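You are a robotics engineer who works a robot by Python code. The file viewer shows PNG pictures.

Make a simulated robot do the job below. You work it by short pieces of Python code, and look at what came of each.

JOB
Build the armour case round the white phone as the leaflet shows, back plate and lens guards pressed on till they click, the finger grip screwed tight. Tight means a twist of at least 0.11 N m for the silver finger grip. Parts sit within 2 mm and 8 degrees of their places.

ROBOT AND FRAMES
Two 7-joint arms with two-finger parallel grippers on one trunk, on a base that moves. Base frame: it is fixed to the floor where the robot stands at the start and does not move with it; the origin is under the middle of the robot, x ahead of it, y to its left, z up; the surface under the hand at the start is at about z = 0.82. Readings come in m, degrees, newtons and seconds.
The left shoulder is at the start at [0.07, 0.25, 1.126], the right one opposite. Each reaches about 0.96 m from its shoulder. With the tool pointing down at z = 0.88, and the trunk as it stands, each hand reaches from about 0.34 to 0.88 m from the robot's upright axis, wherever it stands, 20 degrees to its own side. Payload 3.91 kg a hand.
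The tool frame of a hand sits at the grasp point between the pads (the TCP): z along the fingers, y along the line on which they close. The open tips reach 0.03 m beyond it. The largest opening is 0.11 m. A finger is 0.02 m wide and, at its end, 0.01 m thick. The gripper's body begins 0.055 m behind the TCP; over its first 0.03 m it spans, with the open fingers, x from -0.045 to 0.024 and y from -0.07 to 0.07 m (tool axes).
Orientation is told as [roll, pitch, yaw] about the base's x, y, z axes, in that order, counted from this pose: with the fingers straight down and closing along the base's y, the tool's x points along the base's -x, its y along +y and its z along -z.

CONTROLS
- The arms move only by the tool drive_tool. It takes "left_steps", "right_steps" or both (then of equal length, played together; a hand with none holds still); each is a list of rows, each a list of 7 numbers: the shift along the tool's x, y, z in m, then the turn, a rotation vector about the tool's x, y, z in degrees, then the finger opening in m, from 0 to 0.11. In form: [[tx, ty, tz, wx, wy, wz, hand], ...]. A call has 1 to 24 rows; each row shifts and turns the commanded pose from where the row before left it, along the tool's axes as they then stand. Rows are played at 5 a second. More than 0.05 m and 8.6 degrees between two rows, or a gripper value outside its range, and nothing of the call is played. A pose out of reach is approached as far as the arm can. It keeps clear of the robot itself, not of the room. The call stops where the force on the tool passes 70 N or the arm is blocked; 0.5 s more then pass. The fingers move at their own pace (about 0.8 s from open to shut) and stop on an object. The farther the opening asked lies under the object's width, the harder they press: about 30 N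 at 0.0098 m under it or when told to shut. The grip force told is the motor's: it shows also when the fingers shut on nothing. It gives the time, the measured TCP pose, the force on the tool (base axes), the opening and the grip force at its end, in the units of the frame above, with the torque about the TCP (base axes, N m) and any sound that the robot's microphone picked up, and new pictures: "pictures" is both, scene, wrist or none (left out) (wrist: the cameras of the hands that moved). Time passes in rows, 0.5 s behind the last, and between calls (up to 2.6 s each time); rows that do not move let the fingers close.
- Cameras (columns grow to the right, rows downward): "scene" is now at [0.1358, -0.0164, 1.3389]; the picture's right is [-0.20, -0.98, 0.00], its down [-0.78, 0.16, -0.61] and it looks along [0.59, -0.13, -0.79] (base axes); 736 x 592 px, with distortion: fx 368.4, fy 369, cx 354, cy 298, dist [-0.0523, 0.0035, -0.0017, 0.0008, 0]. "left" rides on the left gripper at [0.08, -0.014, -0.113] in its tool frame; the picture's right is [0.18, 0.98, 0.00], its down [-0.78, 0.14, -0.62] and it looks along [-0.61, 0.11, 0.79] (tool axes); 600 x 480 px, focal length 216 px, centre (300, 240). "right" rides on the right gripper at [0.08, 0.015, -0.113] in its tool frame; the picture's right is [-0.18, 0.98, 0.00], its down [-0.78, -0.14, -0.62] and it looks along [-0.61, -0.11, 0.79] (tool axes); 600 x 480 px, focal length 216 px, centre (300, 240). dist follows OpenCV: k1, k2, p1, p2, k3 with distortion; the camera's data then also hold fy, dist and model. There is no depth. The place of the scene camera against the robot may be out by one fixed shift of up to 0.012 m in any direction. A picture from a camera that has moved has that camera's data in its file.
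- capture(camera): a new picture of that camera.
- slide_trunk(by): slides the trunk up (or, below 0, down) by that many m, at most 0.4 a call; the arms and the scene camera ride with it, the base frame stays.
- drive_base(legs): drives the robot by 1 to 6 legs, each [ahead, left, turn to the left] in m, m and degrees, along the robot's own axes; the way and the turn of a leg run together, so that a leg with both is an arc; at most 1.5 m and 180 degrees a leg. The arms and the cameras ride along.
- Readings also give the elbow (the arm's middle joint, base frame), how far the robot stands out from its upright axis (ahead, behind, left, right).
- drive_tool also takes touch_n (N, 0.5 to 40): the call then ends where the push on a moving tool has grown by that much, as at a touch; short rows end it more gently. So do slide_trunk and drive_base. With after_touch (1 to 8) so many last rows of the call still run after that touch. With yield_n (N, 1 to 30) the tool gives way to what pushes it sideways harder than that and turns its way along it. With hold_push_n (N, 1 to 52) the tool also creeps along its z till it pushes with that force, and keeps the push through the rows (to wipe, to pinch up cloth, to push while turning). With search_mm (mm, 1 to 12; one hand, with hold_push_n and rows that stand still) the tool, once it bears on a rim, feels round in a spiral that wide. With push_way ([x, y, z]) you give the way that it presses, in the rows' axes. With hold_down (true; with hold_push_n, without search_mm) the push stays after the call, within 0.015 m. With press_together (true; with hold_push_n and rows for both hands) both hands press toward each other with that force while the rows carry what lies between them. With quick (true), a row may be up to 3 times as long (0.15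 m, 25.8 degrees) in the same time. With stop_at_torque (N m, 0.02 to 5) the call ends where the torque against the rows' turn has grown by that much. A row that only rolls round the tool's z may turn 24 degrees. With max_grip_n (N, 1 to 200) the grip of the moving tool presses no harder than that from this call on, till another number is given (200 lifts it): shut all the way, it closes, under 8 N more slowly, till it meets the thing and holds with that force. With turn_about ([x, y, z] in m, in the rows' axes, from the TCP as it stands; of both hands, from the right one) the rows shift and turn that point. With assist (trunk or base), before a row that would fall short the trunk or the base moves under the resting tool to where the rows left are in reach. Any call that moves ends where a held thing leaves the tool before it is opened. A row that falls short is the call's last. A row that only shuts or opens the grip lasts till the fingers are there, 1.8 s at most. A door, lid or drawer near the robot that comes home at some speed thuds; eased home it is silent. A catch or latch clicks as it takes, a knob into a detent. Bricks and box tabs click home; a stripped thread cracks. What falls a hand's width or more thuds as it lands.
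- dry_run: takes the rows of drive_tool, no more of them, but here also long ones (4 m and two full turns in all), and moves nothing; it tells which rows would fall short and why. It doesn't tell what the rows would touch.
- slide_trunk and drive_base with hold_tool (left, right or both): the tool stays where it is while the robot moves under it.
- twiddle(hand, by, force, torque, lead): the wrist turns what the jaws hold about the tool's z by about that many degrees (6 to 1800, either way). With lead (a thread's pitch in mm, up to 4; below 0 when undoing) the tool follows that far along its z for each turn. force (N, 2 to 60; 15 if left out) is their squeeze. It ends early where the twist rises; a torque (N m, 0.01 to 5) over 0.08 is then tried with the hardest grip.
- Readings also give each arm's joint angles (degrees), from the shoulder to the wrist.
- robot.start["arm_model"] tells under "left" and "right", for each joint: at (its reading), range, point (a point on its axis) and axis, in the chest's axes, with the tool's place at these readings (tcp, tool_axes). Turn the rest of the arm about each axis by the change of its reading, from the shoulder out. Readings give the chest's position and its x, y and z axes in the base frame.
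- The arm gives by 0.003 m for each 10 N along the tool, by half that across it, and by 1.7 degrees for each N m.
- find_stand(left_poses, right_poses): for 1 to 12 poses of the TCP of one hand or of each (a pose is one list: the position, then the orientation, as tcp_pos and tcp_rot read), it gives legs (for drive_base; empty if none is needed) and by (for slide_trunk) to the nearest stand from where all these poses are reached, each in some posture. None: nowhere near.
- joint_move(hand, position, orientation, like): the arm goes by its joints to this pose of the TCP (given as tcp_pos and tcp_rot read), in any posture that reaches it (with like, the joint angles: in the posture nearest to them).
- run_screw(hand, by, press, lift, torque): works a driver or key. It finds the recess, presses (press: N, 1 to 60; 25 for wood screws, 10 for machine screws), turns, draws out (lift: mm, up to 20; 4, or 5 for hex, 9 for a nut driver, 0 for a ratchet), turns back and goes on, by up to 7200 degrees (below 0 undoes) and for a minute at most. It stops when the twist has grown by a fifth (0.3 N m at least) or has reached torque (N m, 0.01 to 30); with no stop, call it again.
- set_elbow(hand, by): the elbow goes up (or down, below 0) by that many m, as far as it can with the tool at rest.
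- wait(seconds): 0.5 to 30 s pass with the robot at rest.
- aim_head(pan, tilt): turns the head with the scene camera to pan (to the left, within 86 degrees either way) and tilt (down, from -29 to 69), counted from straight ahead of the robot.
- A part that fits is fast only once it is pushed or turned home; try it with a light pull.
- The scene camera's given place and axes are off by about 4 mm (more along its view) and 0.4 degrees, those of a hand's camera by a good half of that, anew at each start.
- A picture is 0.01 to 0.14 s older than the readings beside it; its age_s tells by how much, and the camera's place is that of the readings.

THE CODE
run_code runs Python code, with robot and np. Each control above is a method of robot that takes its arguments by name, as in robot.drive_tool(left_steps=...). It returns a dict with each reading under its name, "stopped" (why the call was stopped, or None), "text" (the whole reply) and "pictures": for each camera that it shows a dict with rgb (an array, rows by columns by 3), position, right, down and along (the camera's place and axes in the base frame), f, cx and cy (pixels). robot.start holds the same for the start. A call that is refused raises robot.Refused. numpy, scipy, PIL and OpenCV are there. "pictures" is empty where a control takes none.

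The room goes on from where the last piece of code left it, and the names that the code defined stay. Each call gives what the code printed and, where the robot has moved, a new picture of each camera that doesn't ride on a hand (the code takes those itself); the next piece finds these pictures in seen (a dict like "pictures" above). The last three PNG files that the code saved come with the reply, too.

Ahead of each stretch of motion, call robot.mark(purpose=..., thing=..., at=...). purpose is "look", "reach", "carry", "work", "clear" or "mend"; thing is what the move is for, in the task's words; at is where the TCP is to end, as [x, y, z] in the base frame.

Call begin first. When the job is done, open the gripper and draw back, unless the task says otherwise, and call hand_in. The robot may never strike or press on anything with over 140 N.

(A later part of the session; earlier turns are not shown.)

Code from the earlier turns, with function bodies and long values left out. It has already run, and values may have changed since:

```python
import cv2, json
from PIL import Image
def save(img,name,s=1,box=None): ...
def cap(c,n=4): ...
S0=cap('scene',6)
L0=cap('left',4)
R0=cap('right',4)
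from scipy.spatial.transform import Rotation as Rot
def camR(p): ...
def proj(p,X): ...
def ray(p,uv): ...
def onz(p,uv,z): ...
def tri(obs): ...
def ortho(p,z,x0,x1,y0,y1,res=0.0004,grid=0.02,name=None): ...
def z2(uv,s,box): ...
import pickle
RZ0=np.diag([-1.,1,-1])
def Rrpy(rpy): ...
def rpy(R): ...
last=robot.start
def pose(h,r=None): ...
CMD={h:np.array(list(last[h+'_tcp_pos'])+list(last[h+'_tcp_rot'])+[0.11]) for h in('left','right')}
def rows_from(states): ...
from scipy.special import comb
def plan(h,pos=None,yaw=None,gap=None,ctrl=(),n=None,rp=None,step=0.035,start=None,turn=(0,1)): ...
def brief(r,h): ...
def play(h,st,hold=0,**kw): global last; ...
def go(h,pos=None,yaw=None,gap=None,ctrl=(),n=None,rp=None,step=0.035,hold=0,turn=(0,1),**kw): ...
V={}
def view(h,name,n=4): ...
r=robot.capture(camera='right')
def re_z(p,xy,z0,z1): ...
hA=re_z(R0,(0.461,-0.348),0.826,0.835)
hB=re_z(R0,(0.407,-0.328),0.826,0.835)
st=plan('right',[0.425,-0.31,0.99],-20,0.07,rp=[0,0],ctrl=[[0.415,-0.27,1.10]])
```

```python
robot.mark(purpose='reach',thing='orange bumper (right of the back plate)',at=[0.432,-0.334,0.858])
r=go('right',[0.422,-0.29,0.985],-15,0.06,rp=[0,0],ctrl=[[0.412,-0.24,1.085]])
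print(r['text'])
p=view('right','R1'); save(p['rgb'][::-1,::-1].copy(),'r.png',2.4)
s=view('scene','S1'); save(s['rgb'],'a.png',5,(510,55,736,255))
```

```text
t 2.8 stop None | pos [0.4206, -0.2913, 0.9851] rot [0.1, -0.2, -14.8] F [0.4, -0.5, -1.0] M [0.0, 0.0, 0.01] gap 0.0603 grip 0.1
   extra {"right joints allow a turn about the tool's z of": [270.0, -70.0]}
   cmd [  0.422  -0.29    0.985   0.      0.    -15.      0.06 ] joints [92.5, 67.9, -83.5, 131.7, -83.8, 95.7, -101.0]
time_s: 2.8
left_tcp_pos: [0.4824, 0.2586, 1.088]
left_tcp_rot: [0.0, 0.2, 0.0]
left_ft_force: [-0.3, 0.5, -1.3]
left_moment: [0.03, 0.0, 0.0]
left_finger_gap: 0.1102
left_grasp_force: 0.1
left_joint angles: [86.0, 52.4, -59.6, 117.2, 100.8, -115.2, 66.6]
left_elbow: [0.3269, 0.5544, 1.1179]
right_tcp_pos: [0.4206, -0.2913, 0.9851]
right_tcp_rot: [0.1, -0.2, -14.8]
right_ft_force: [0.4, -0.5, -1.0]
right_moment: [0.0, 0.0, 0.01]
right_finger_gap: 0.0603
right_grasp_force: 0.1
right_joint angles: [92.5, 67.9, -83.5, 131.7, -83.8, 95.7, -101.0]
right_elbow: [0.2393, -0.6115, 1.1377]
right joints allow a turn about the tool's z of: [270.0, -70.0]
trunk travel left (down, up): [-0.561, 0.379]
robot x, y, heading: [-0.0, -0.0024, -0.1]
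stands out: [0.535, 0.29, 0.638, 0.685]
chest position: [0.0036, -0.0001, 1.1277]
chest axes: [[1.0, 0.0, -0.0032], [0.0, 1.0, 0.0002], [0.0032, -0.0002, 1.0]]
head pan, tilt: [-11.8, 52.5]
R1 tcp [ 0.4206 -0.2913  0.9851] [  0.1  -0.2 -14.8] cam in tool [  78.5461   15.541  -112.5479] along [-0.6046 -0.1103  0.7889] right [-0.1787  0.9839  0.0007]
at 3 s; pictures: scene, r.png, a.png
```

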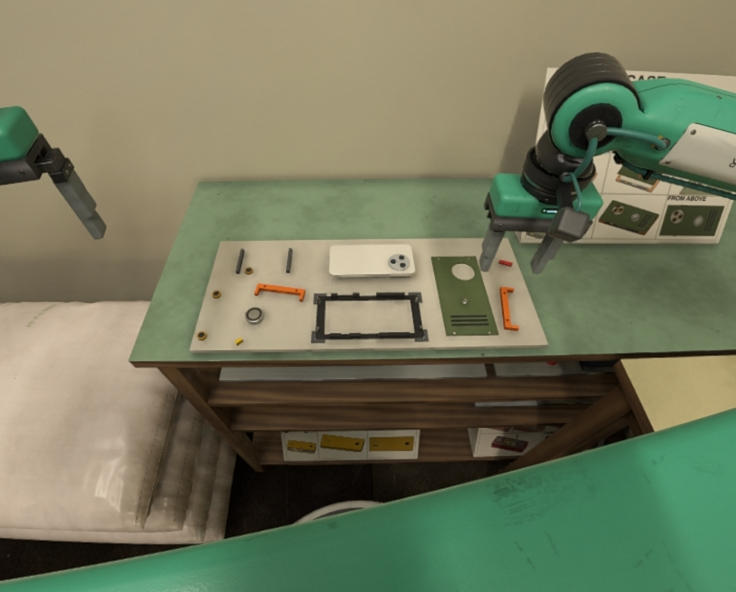

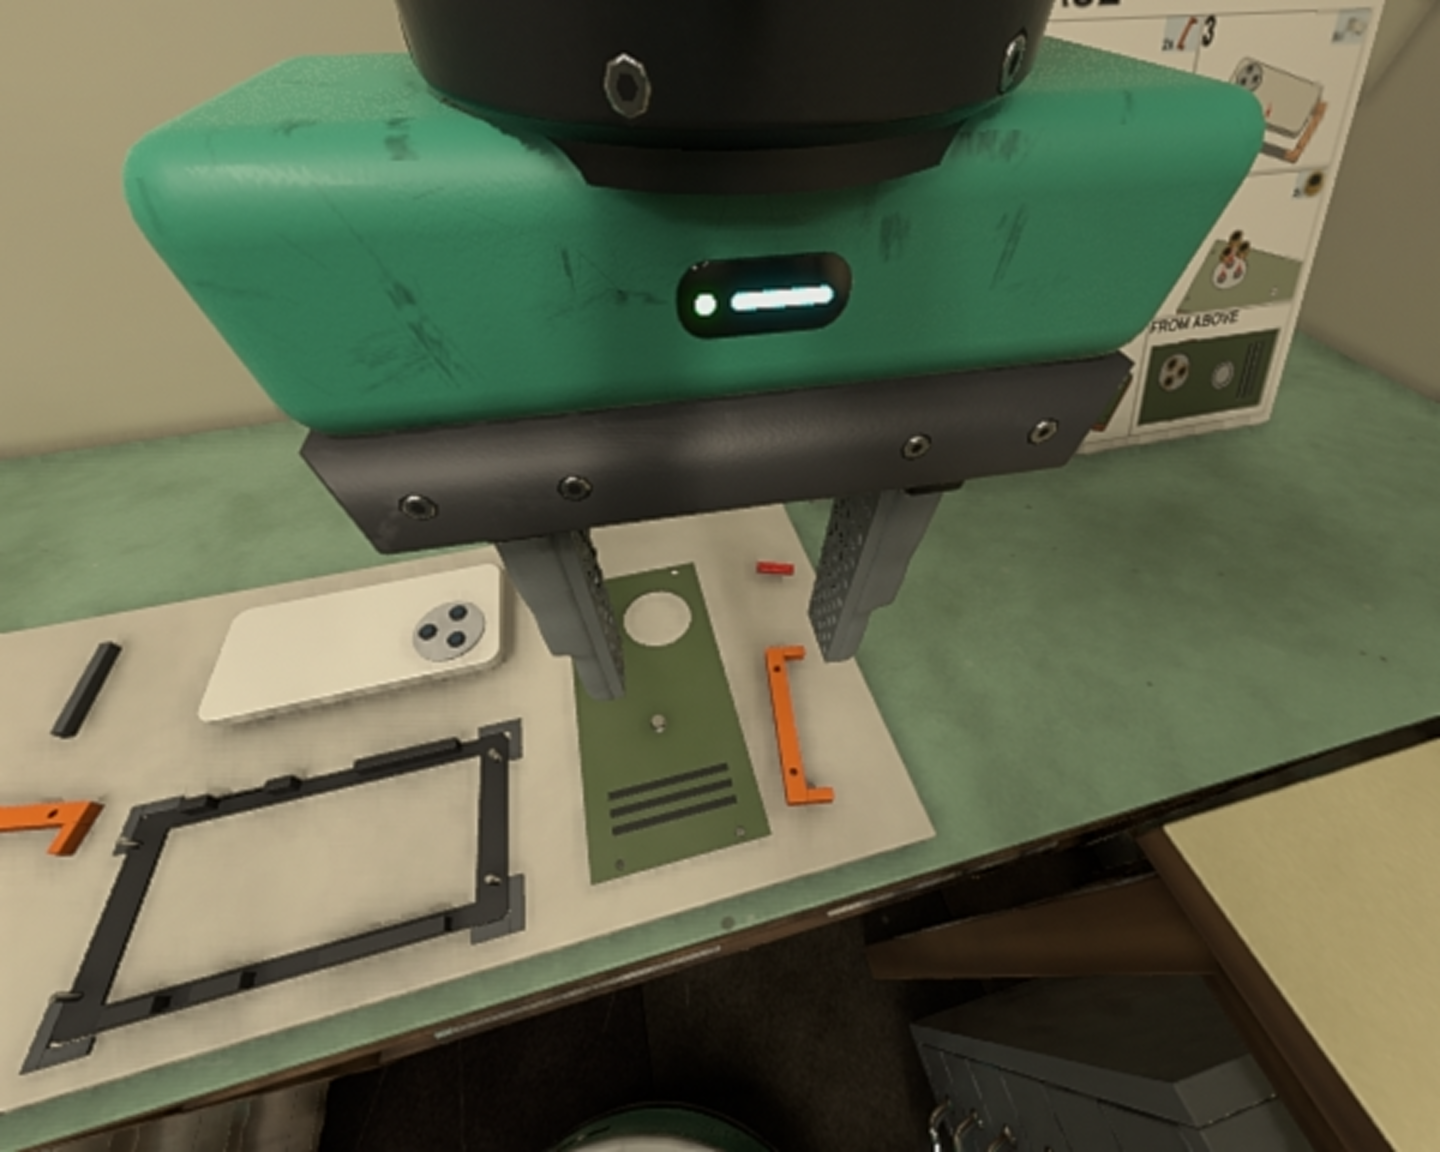

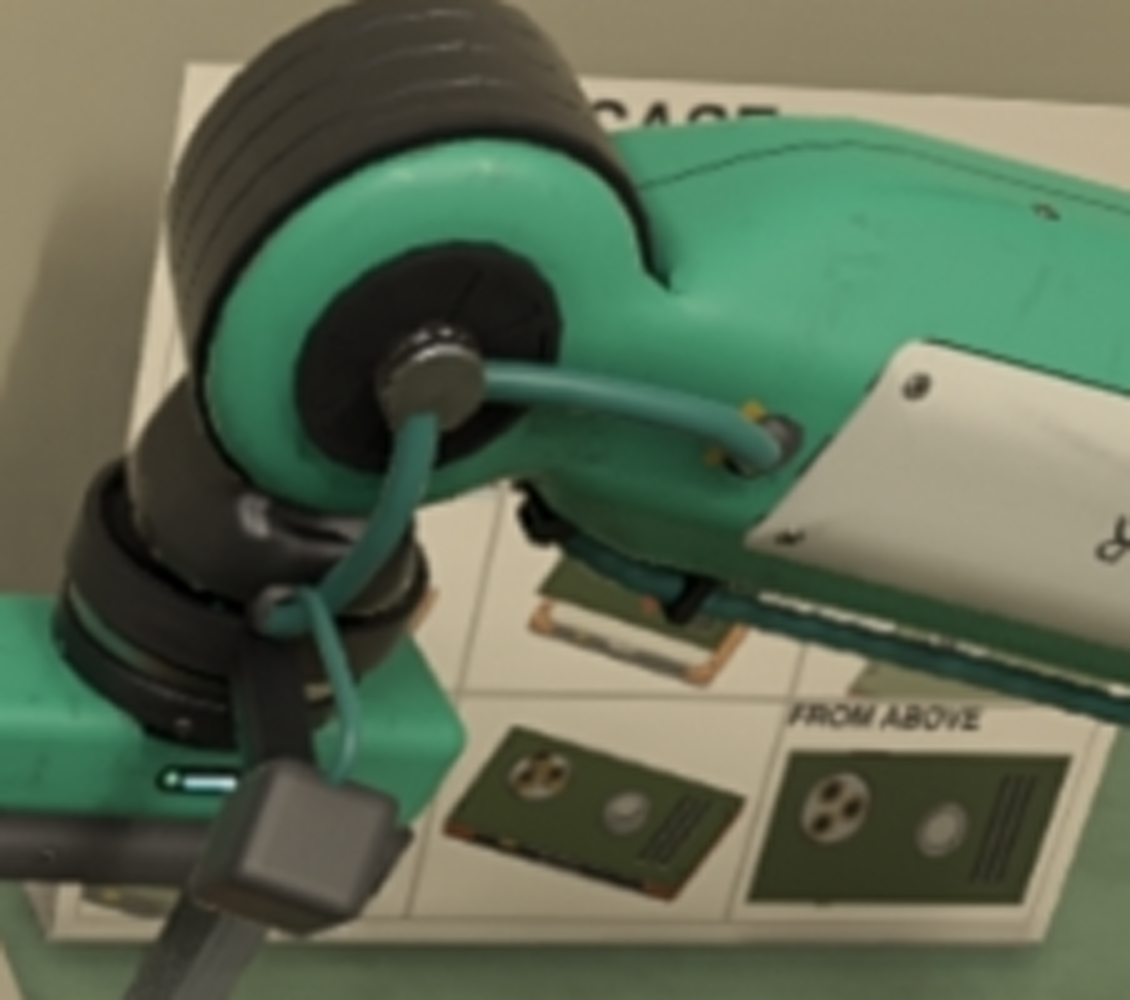

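```python
p=V['R1']
Rt=Rrpy(p['cmd'][3:6]); print(Rt.T@(p['position']-p['cmd'][:3]), camR(p)@Rt)
l=cap('left',1); print(l['position'],V['L0']['position'],l['along'],V['L0']['along'])
print(V['S1']['position'],S0['position'])
def crop(p,X,w=60,h=None,s=10,name=None,marks=(),gamma=1.0,flip=True,lines=()):
    h=h or w
    c=proj(p,X) if len(X)==3 else np.array(X)
    u0,v0=int(round(c[0]-w/2)),int(round(c[1]-h/2))
    im=cv2.copyMakeBorder(p['rgb'],300,300,300,300,cv2.BORDER_CONSTANT)[v0+300:v0+300+h,u0+300:u0+300+w]
    im=(255*(im/255.)**gamma).astype(np.uint8)
    im=cv2.resize(im,None,fx=s,fy=s,interpolation=cv2.INTER_CUBIC)
    def T(m):
        m=np.asarray(m,float); uv=proj(p,m) if m.shape[-1]==3 else m
        return (uv-[u0,v0]+0.5)*s-0.5
    for m in marks:
        q=T(m); cv2.drawMarker(im,(int(round(q[0])),int(round(q[1]))),(0,255,255),cv2.MARKER_CROSS,9,1)
    for L in lines:
        cv2.polylines(im,[np.round(T(L)*16).astype(np.int32)],False,(0,255,255),1,cv2.LINE_AA,4)
    fl=flip and p.get('hand')!='scene'
    if fl: im=im[::-1,::-1].copy()
    st=10 if s>=6 else 20
    for u in range((u0//st+1)*st,u0+w,st):
        x=(u-u0+0.5)*s-0.5; x=int(im.shape[1]-1-x if fl else x)
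        cv2.line(im,(x,0),(x,8),(0,0,255),1); cv2.putText(im,str(u),(x-12,20),0,0.4,(0,0,255),1)
    for v in range((v0//st+1)*st,v0+h,st):
        y=(v-v0+0.5)*s-0.5; y=int(im.shape[0]-1-y if fl else y)
        cv2.line(im,(0,y),(8,y),(0,0,255),1); cv2.putText(im,str(v),(10,y+4),0,0.4,(0,0,255),1)
    if name: Image.fromarray(im).save(name)
    return im
V['S0']['hand']='scene'
crop(p,[0.46,-0.30,0.83],150,150,8,'a.png');
crop(p,[0.46,-0.115,0.83],230,170,6,'b.png',gamma=0.6);
crop(p,[90,390],150,190,6,'c.png');
```

```text
[ 0.08    0.0135 -0.1124] [[-0.1753  0.9845 -0.0017]
 [-0.7746 -0.139  -0.617 ]
 [-0.6077 -0.1068  0.7869]]
[0.4022 0.2441 1.2016] [0.4001 0.2436 1.2012] [ 0.6033  0.1097 -0.7899] [ 0.6056  0.1091 -0.7883]
[ 0.1353 -0.0173  1.3392] [ 0.1358 -0.0164  1.3389]
at 3 s; pictures: a.png, b.png, c.png
```

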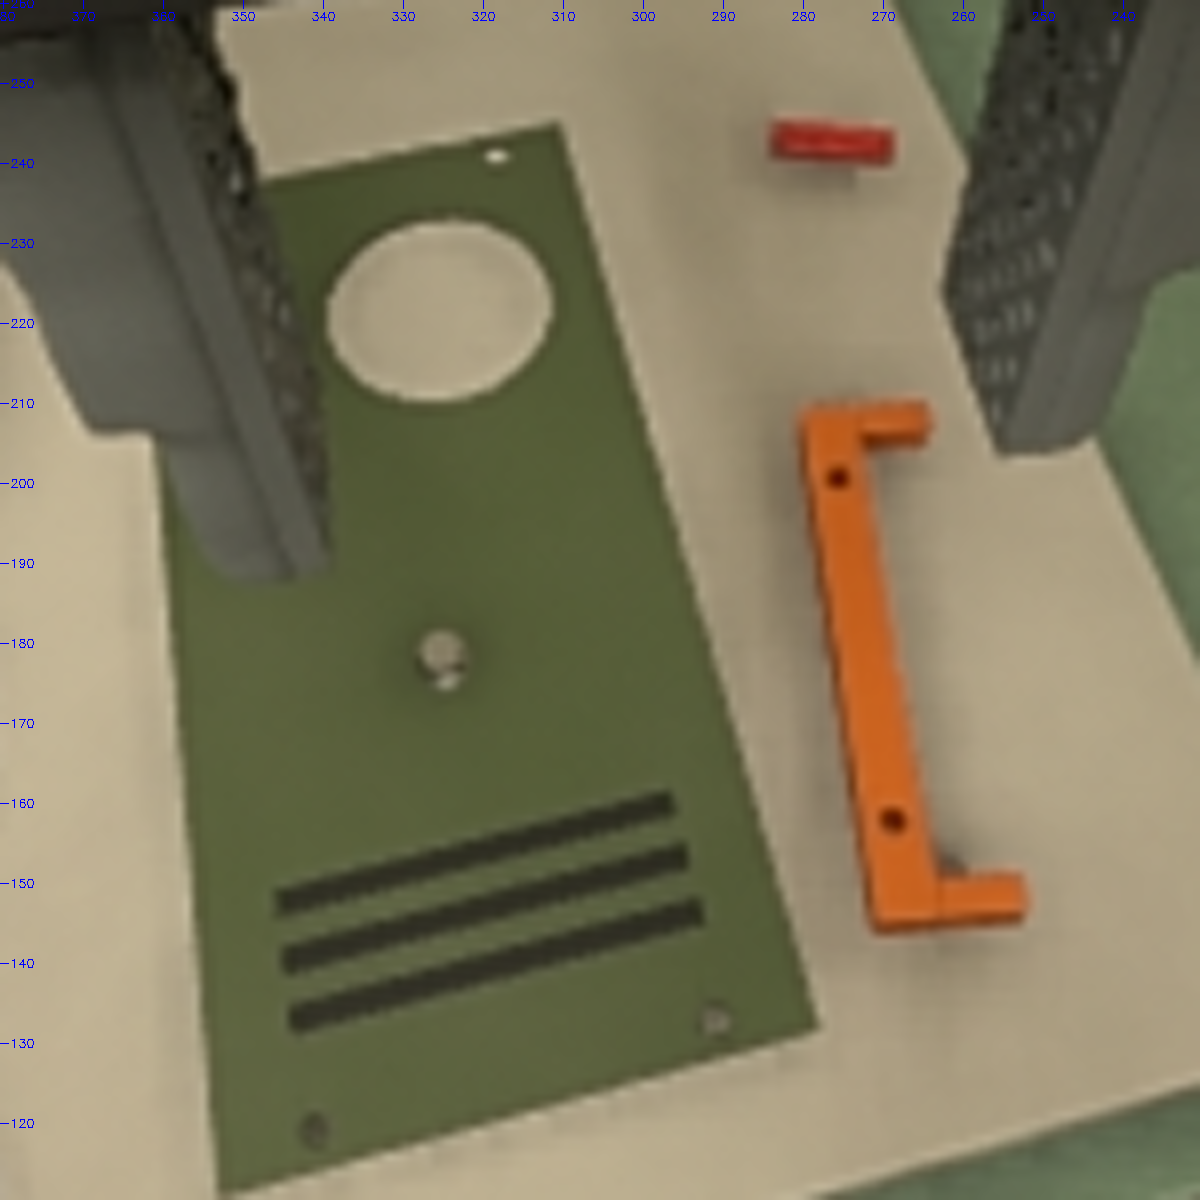

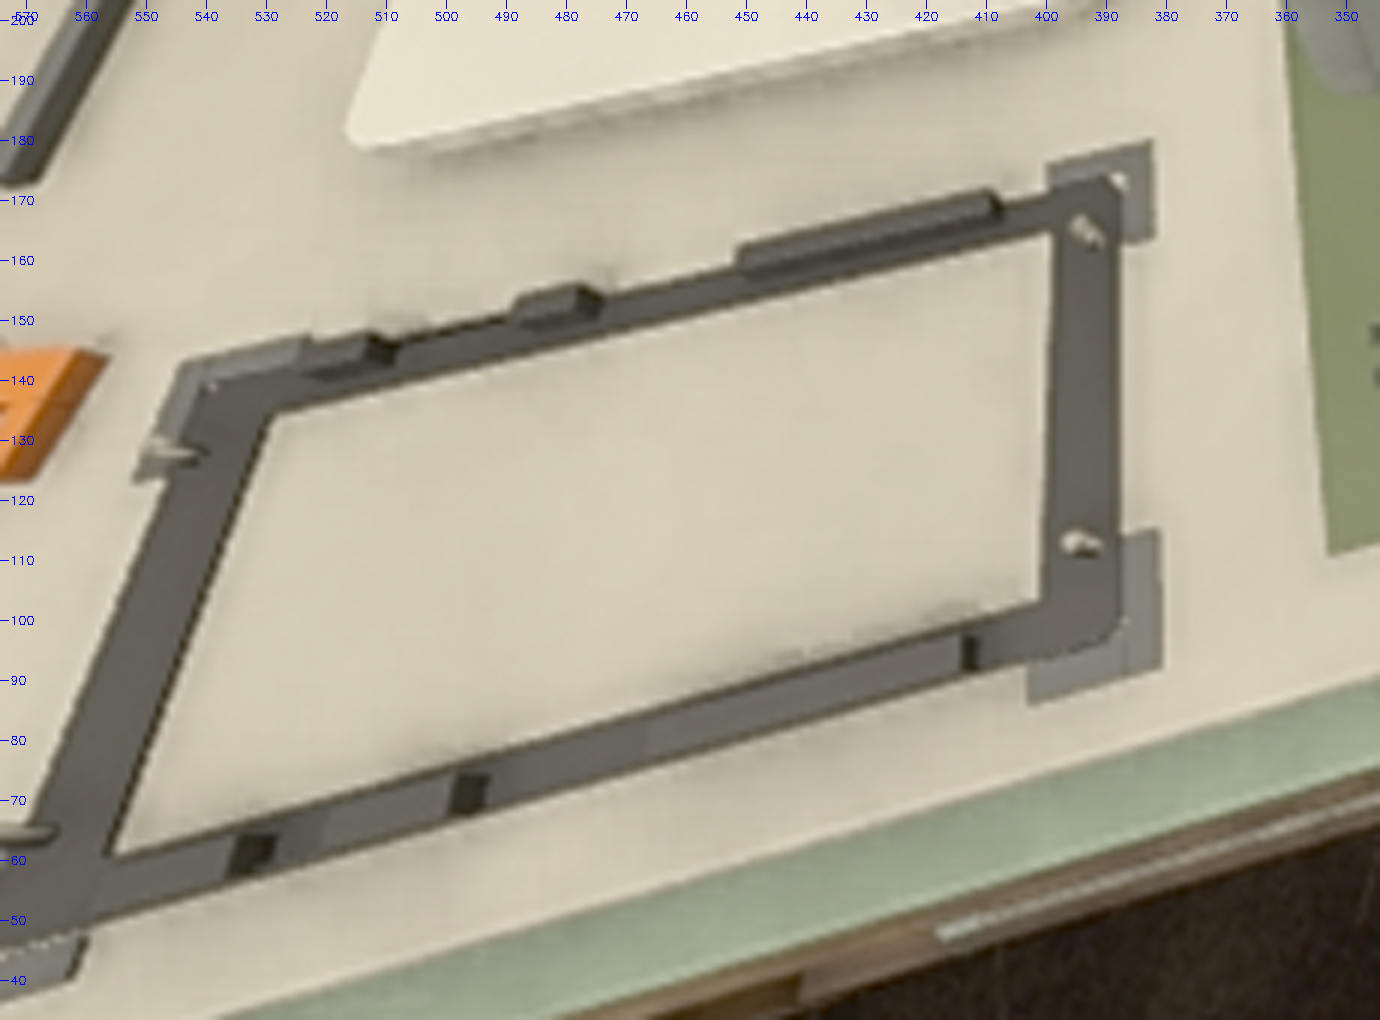

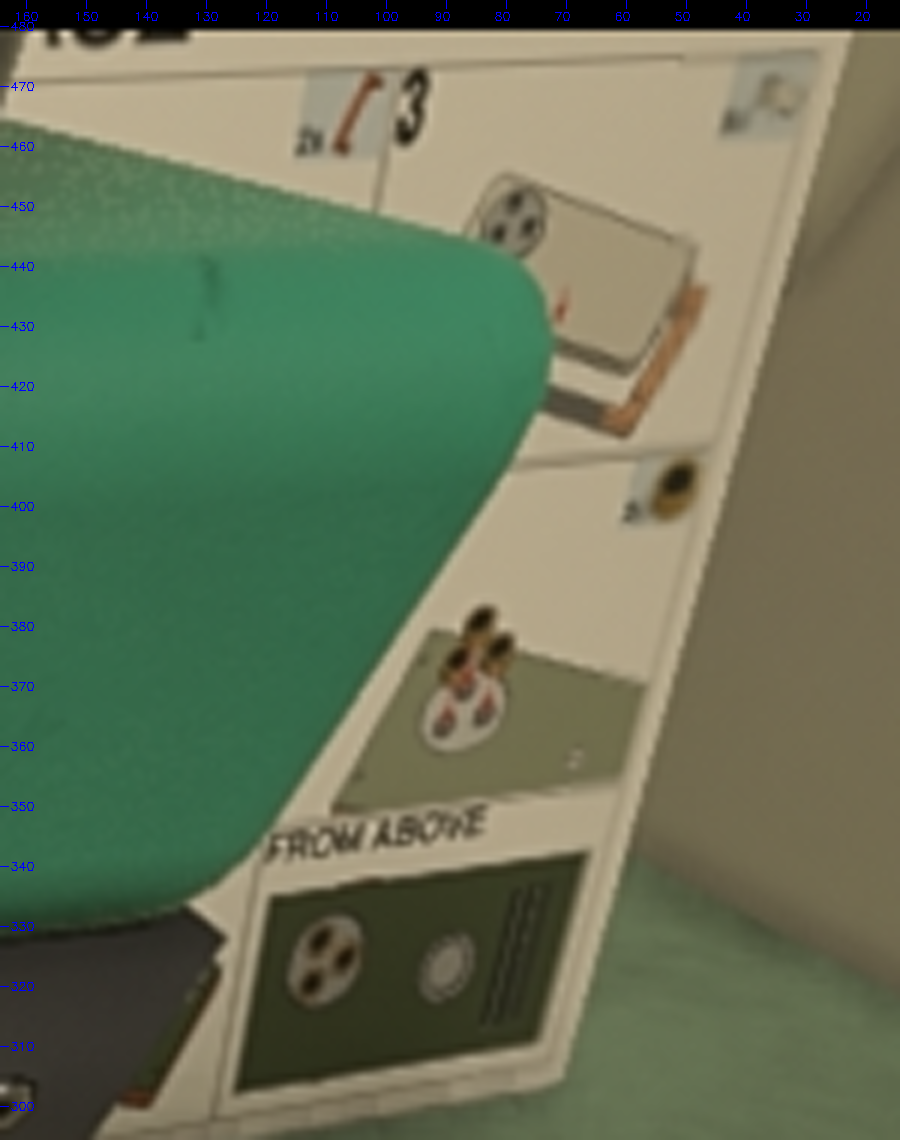

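```python
import time,os; print(os.cpu_count())
R1=V['R1']; R0=V['R0']; L0=V['L0']
for z in (0.830,0.835,0.84):
    a,b=onz(R1,(275.6,200.7),z),onz(R1,(268.8,157.9),z); print(z,a,b,(a+b)/2,np.linalg.norm(a-b),np.degrees(np.arctan2(*(a-b)[[1,0]])))
g=lambda im: cv2.cvtColor(im,cv2.COLOR_RGB2GRAY).astype(np.float32)
print(cv2.phaseCorrelate(g(l['rgb'])[20:180,0:260],g(L0['rgb'])[20:180,0:260]))
crop(R0,[0.48,-0.20,0.83],200,130,7,'a.png',gamma=0.7);
crop(L0,[100,110],200,200,6,'b.png',gamma=0.6);
crop(L0,[185,150],140,140,9,'c.png',gamma=0.8);
```

```text
2
0.83 [ 0.4616 -0.3461  0.83  ] [ 0.4075 -0.3254  0.83  ] [ 0.4346 -0.3357  0.83  ] 0.05789846859946811 -20.91731675109539
0.835 [ 0.4595 -0.3444  0.835 ] [ 0.4064 -0.3241  0.835 ] [ 0.4329 -0.3342  0.835 ] 0.05681584951570842 -20.917316751095377
0.84 [ 0.4574 -0.3427  0.84  ] [ 0.4053 -0.3228  0.84  ] [ 0.4313 -0.3328  0.84  ] 0.05573323043194874 -20.91731675109536
((-0.621557038039839, -0.22355765699711583), 0.9523317580752902)
at 3 s; pictures: a.png, b.png, c.png
```

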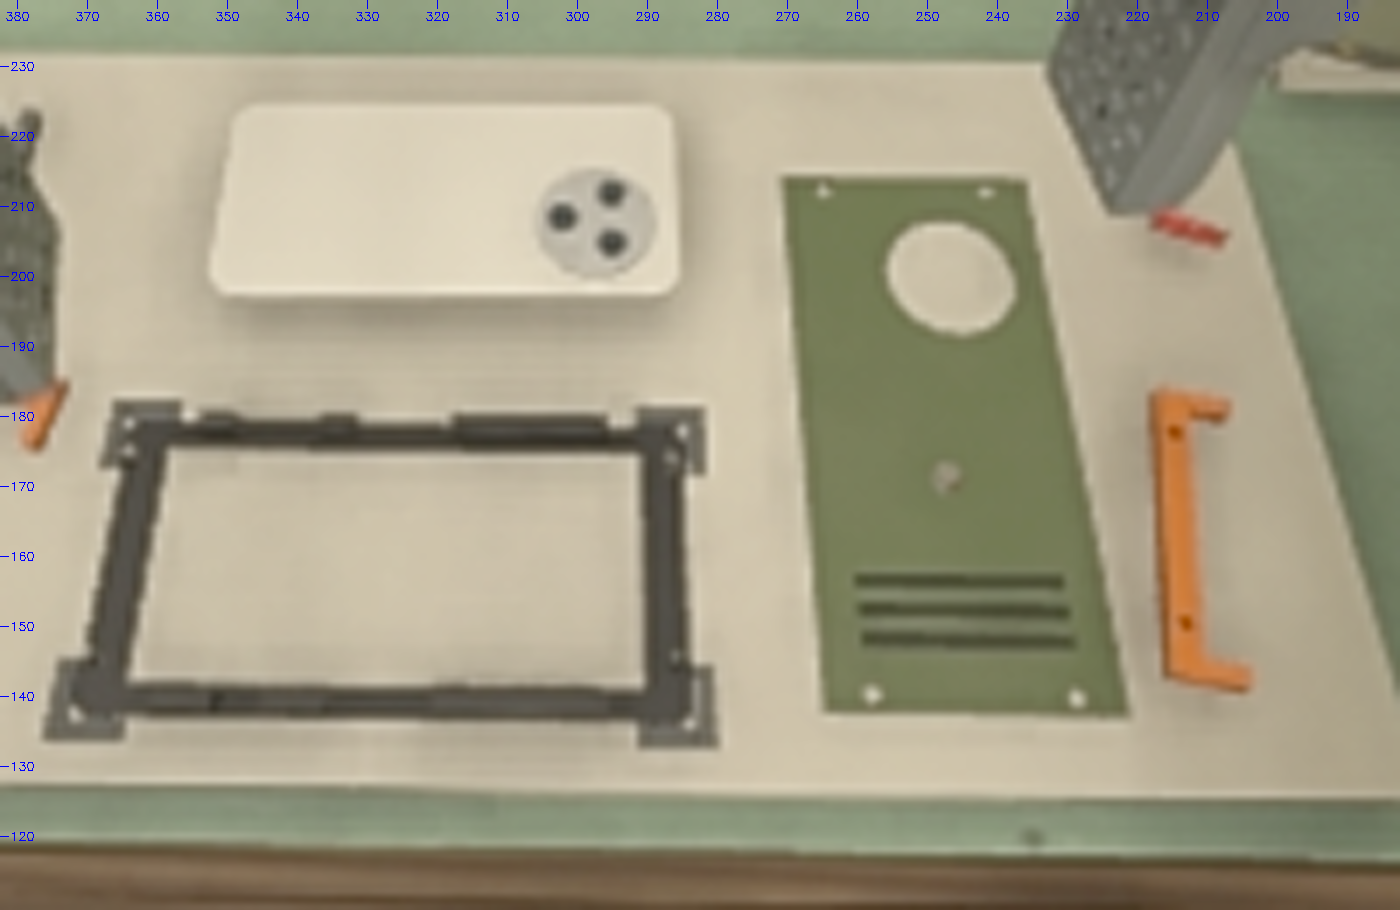

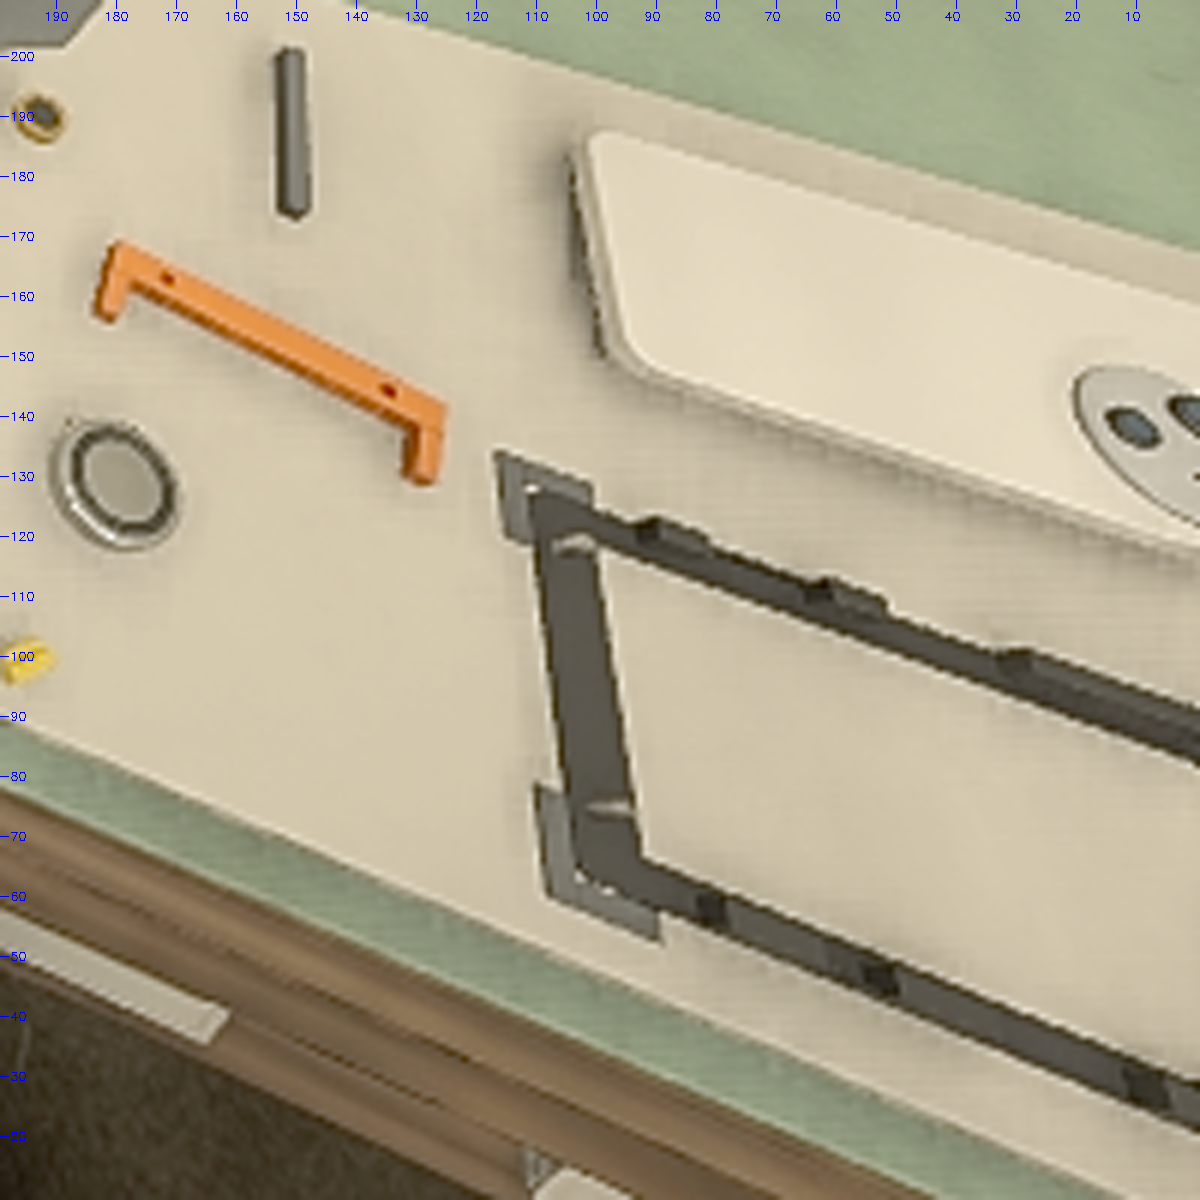

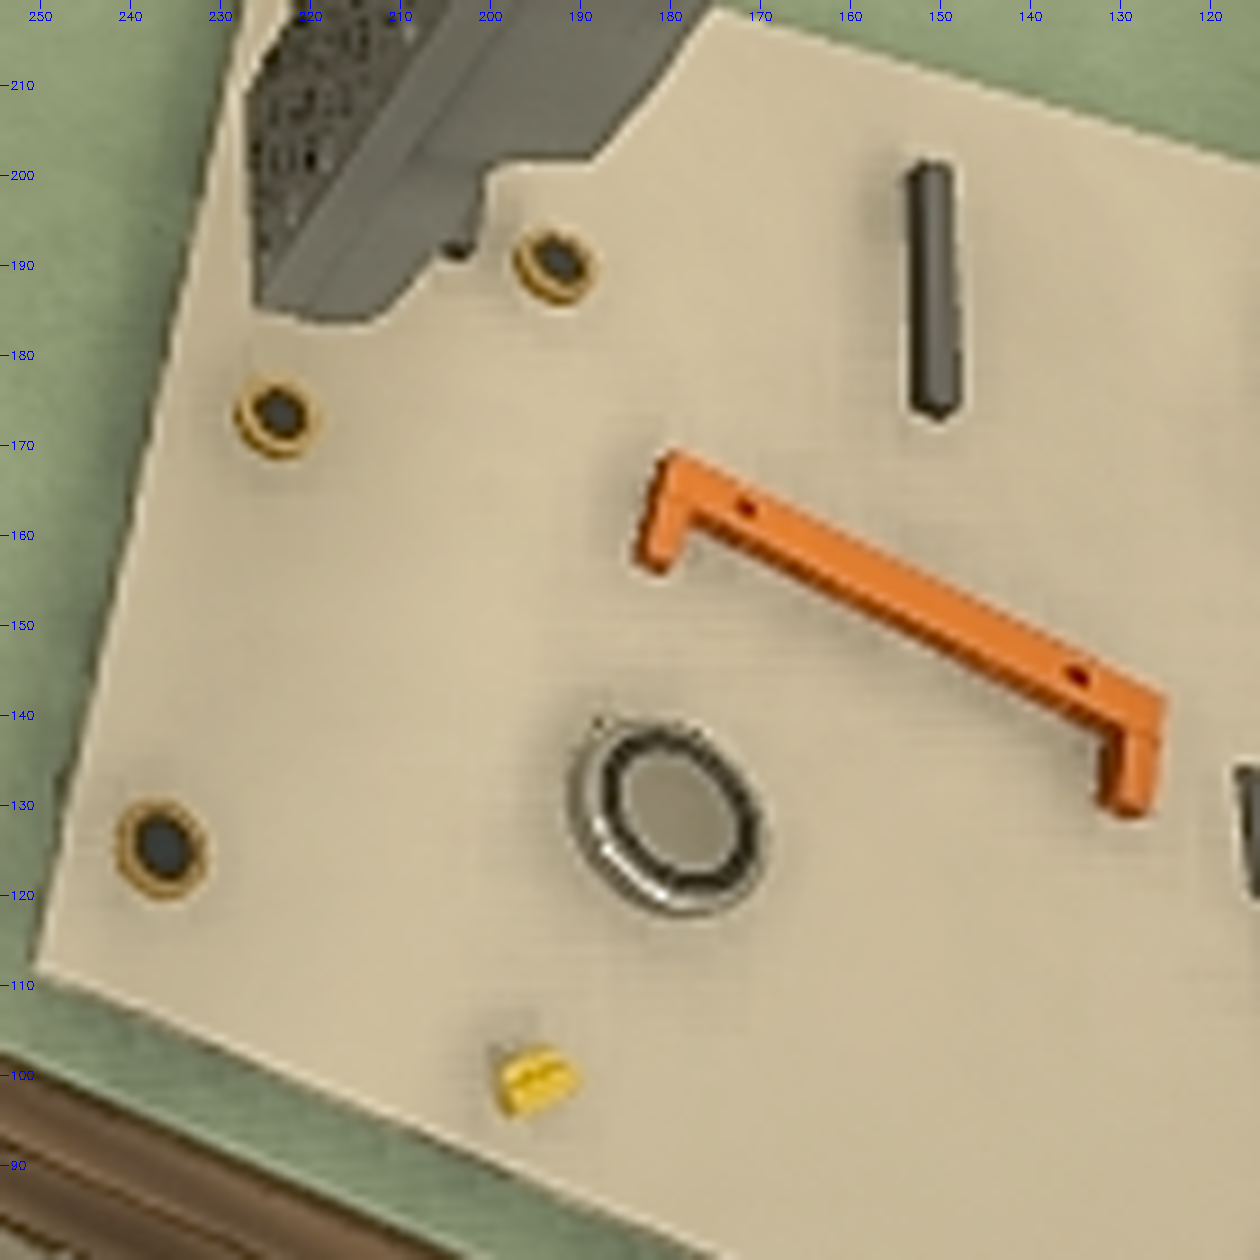

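```python
r=go('right',[0.4325,-0.334,0.885],-20.8,0.030,ctrl=[[0.431,-0.33,0.93]])
p=view('right','R2',6); save(p['rgb'][::-1,::-1].copy(),'r.png',2.4)
crop(p,[0.45,-0.33,0.83],170,170,7,'a.png',gamma=0.8);
crop(p,[0.46,-0.15,0.83],200,200,6,'b.png',gamma=0.6);
```

```text
t 4.4 stop None | pos [0.431, -0.3349, 0.8848] rot [0.3, -0.1, -20.6] F [-0.1, 0.1, -0.5] M [0.0, 0.02, 0.02] gap 0.0302 grip 0.1
   extra {"right joints allow a turn about the tool's z of": [270.0, -60.0]}
   cmd [  0.4325  -0.334    0.885    0.       0.     -20.8      0.03  ] joints [82.8, 73.4, -90.9, 128.6, -96.7, 84.9, -103.9]
R2 tcp [ 0.431  -0.3349  0.8848] [  0.3  -0.1 -20.6] cam in tool [  80.4551   14.504  -112.8662] along [-0.6042 -0.1124  0.7888] right [-0.1793  0.9838  0.0028]
at 4 s; pictures: scene, r.png, a.png, b.png
```

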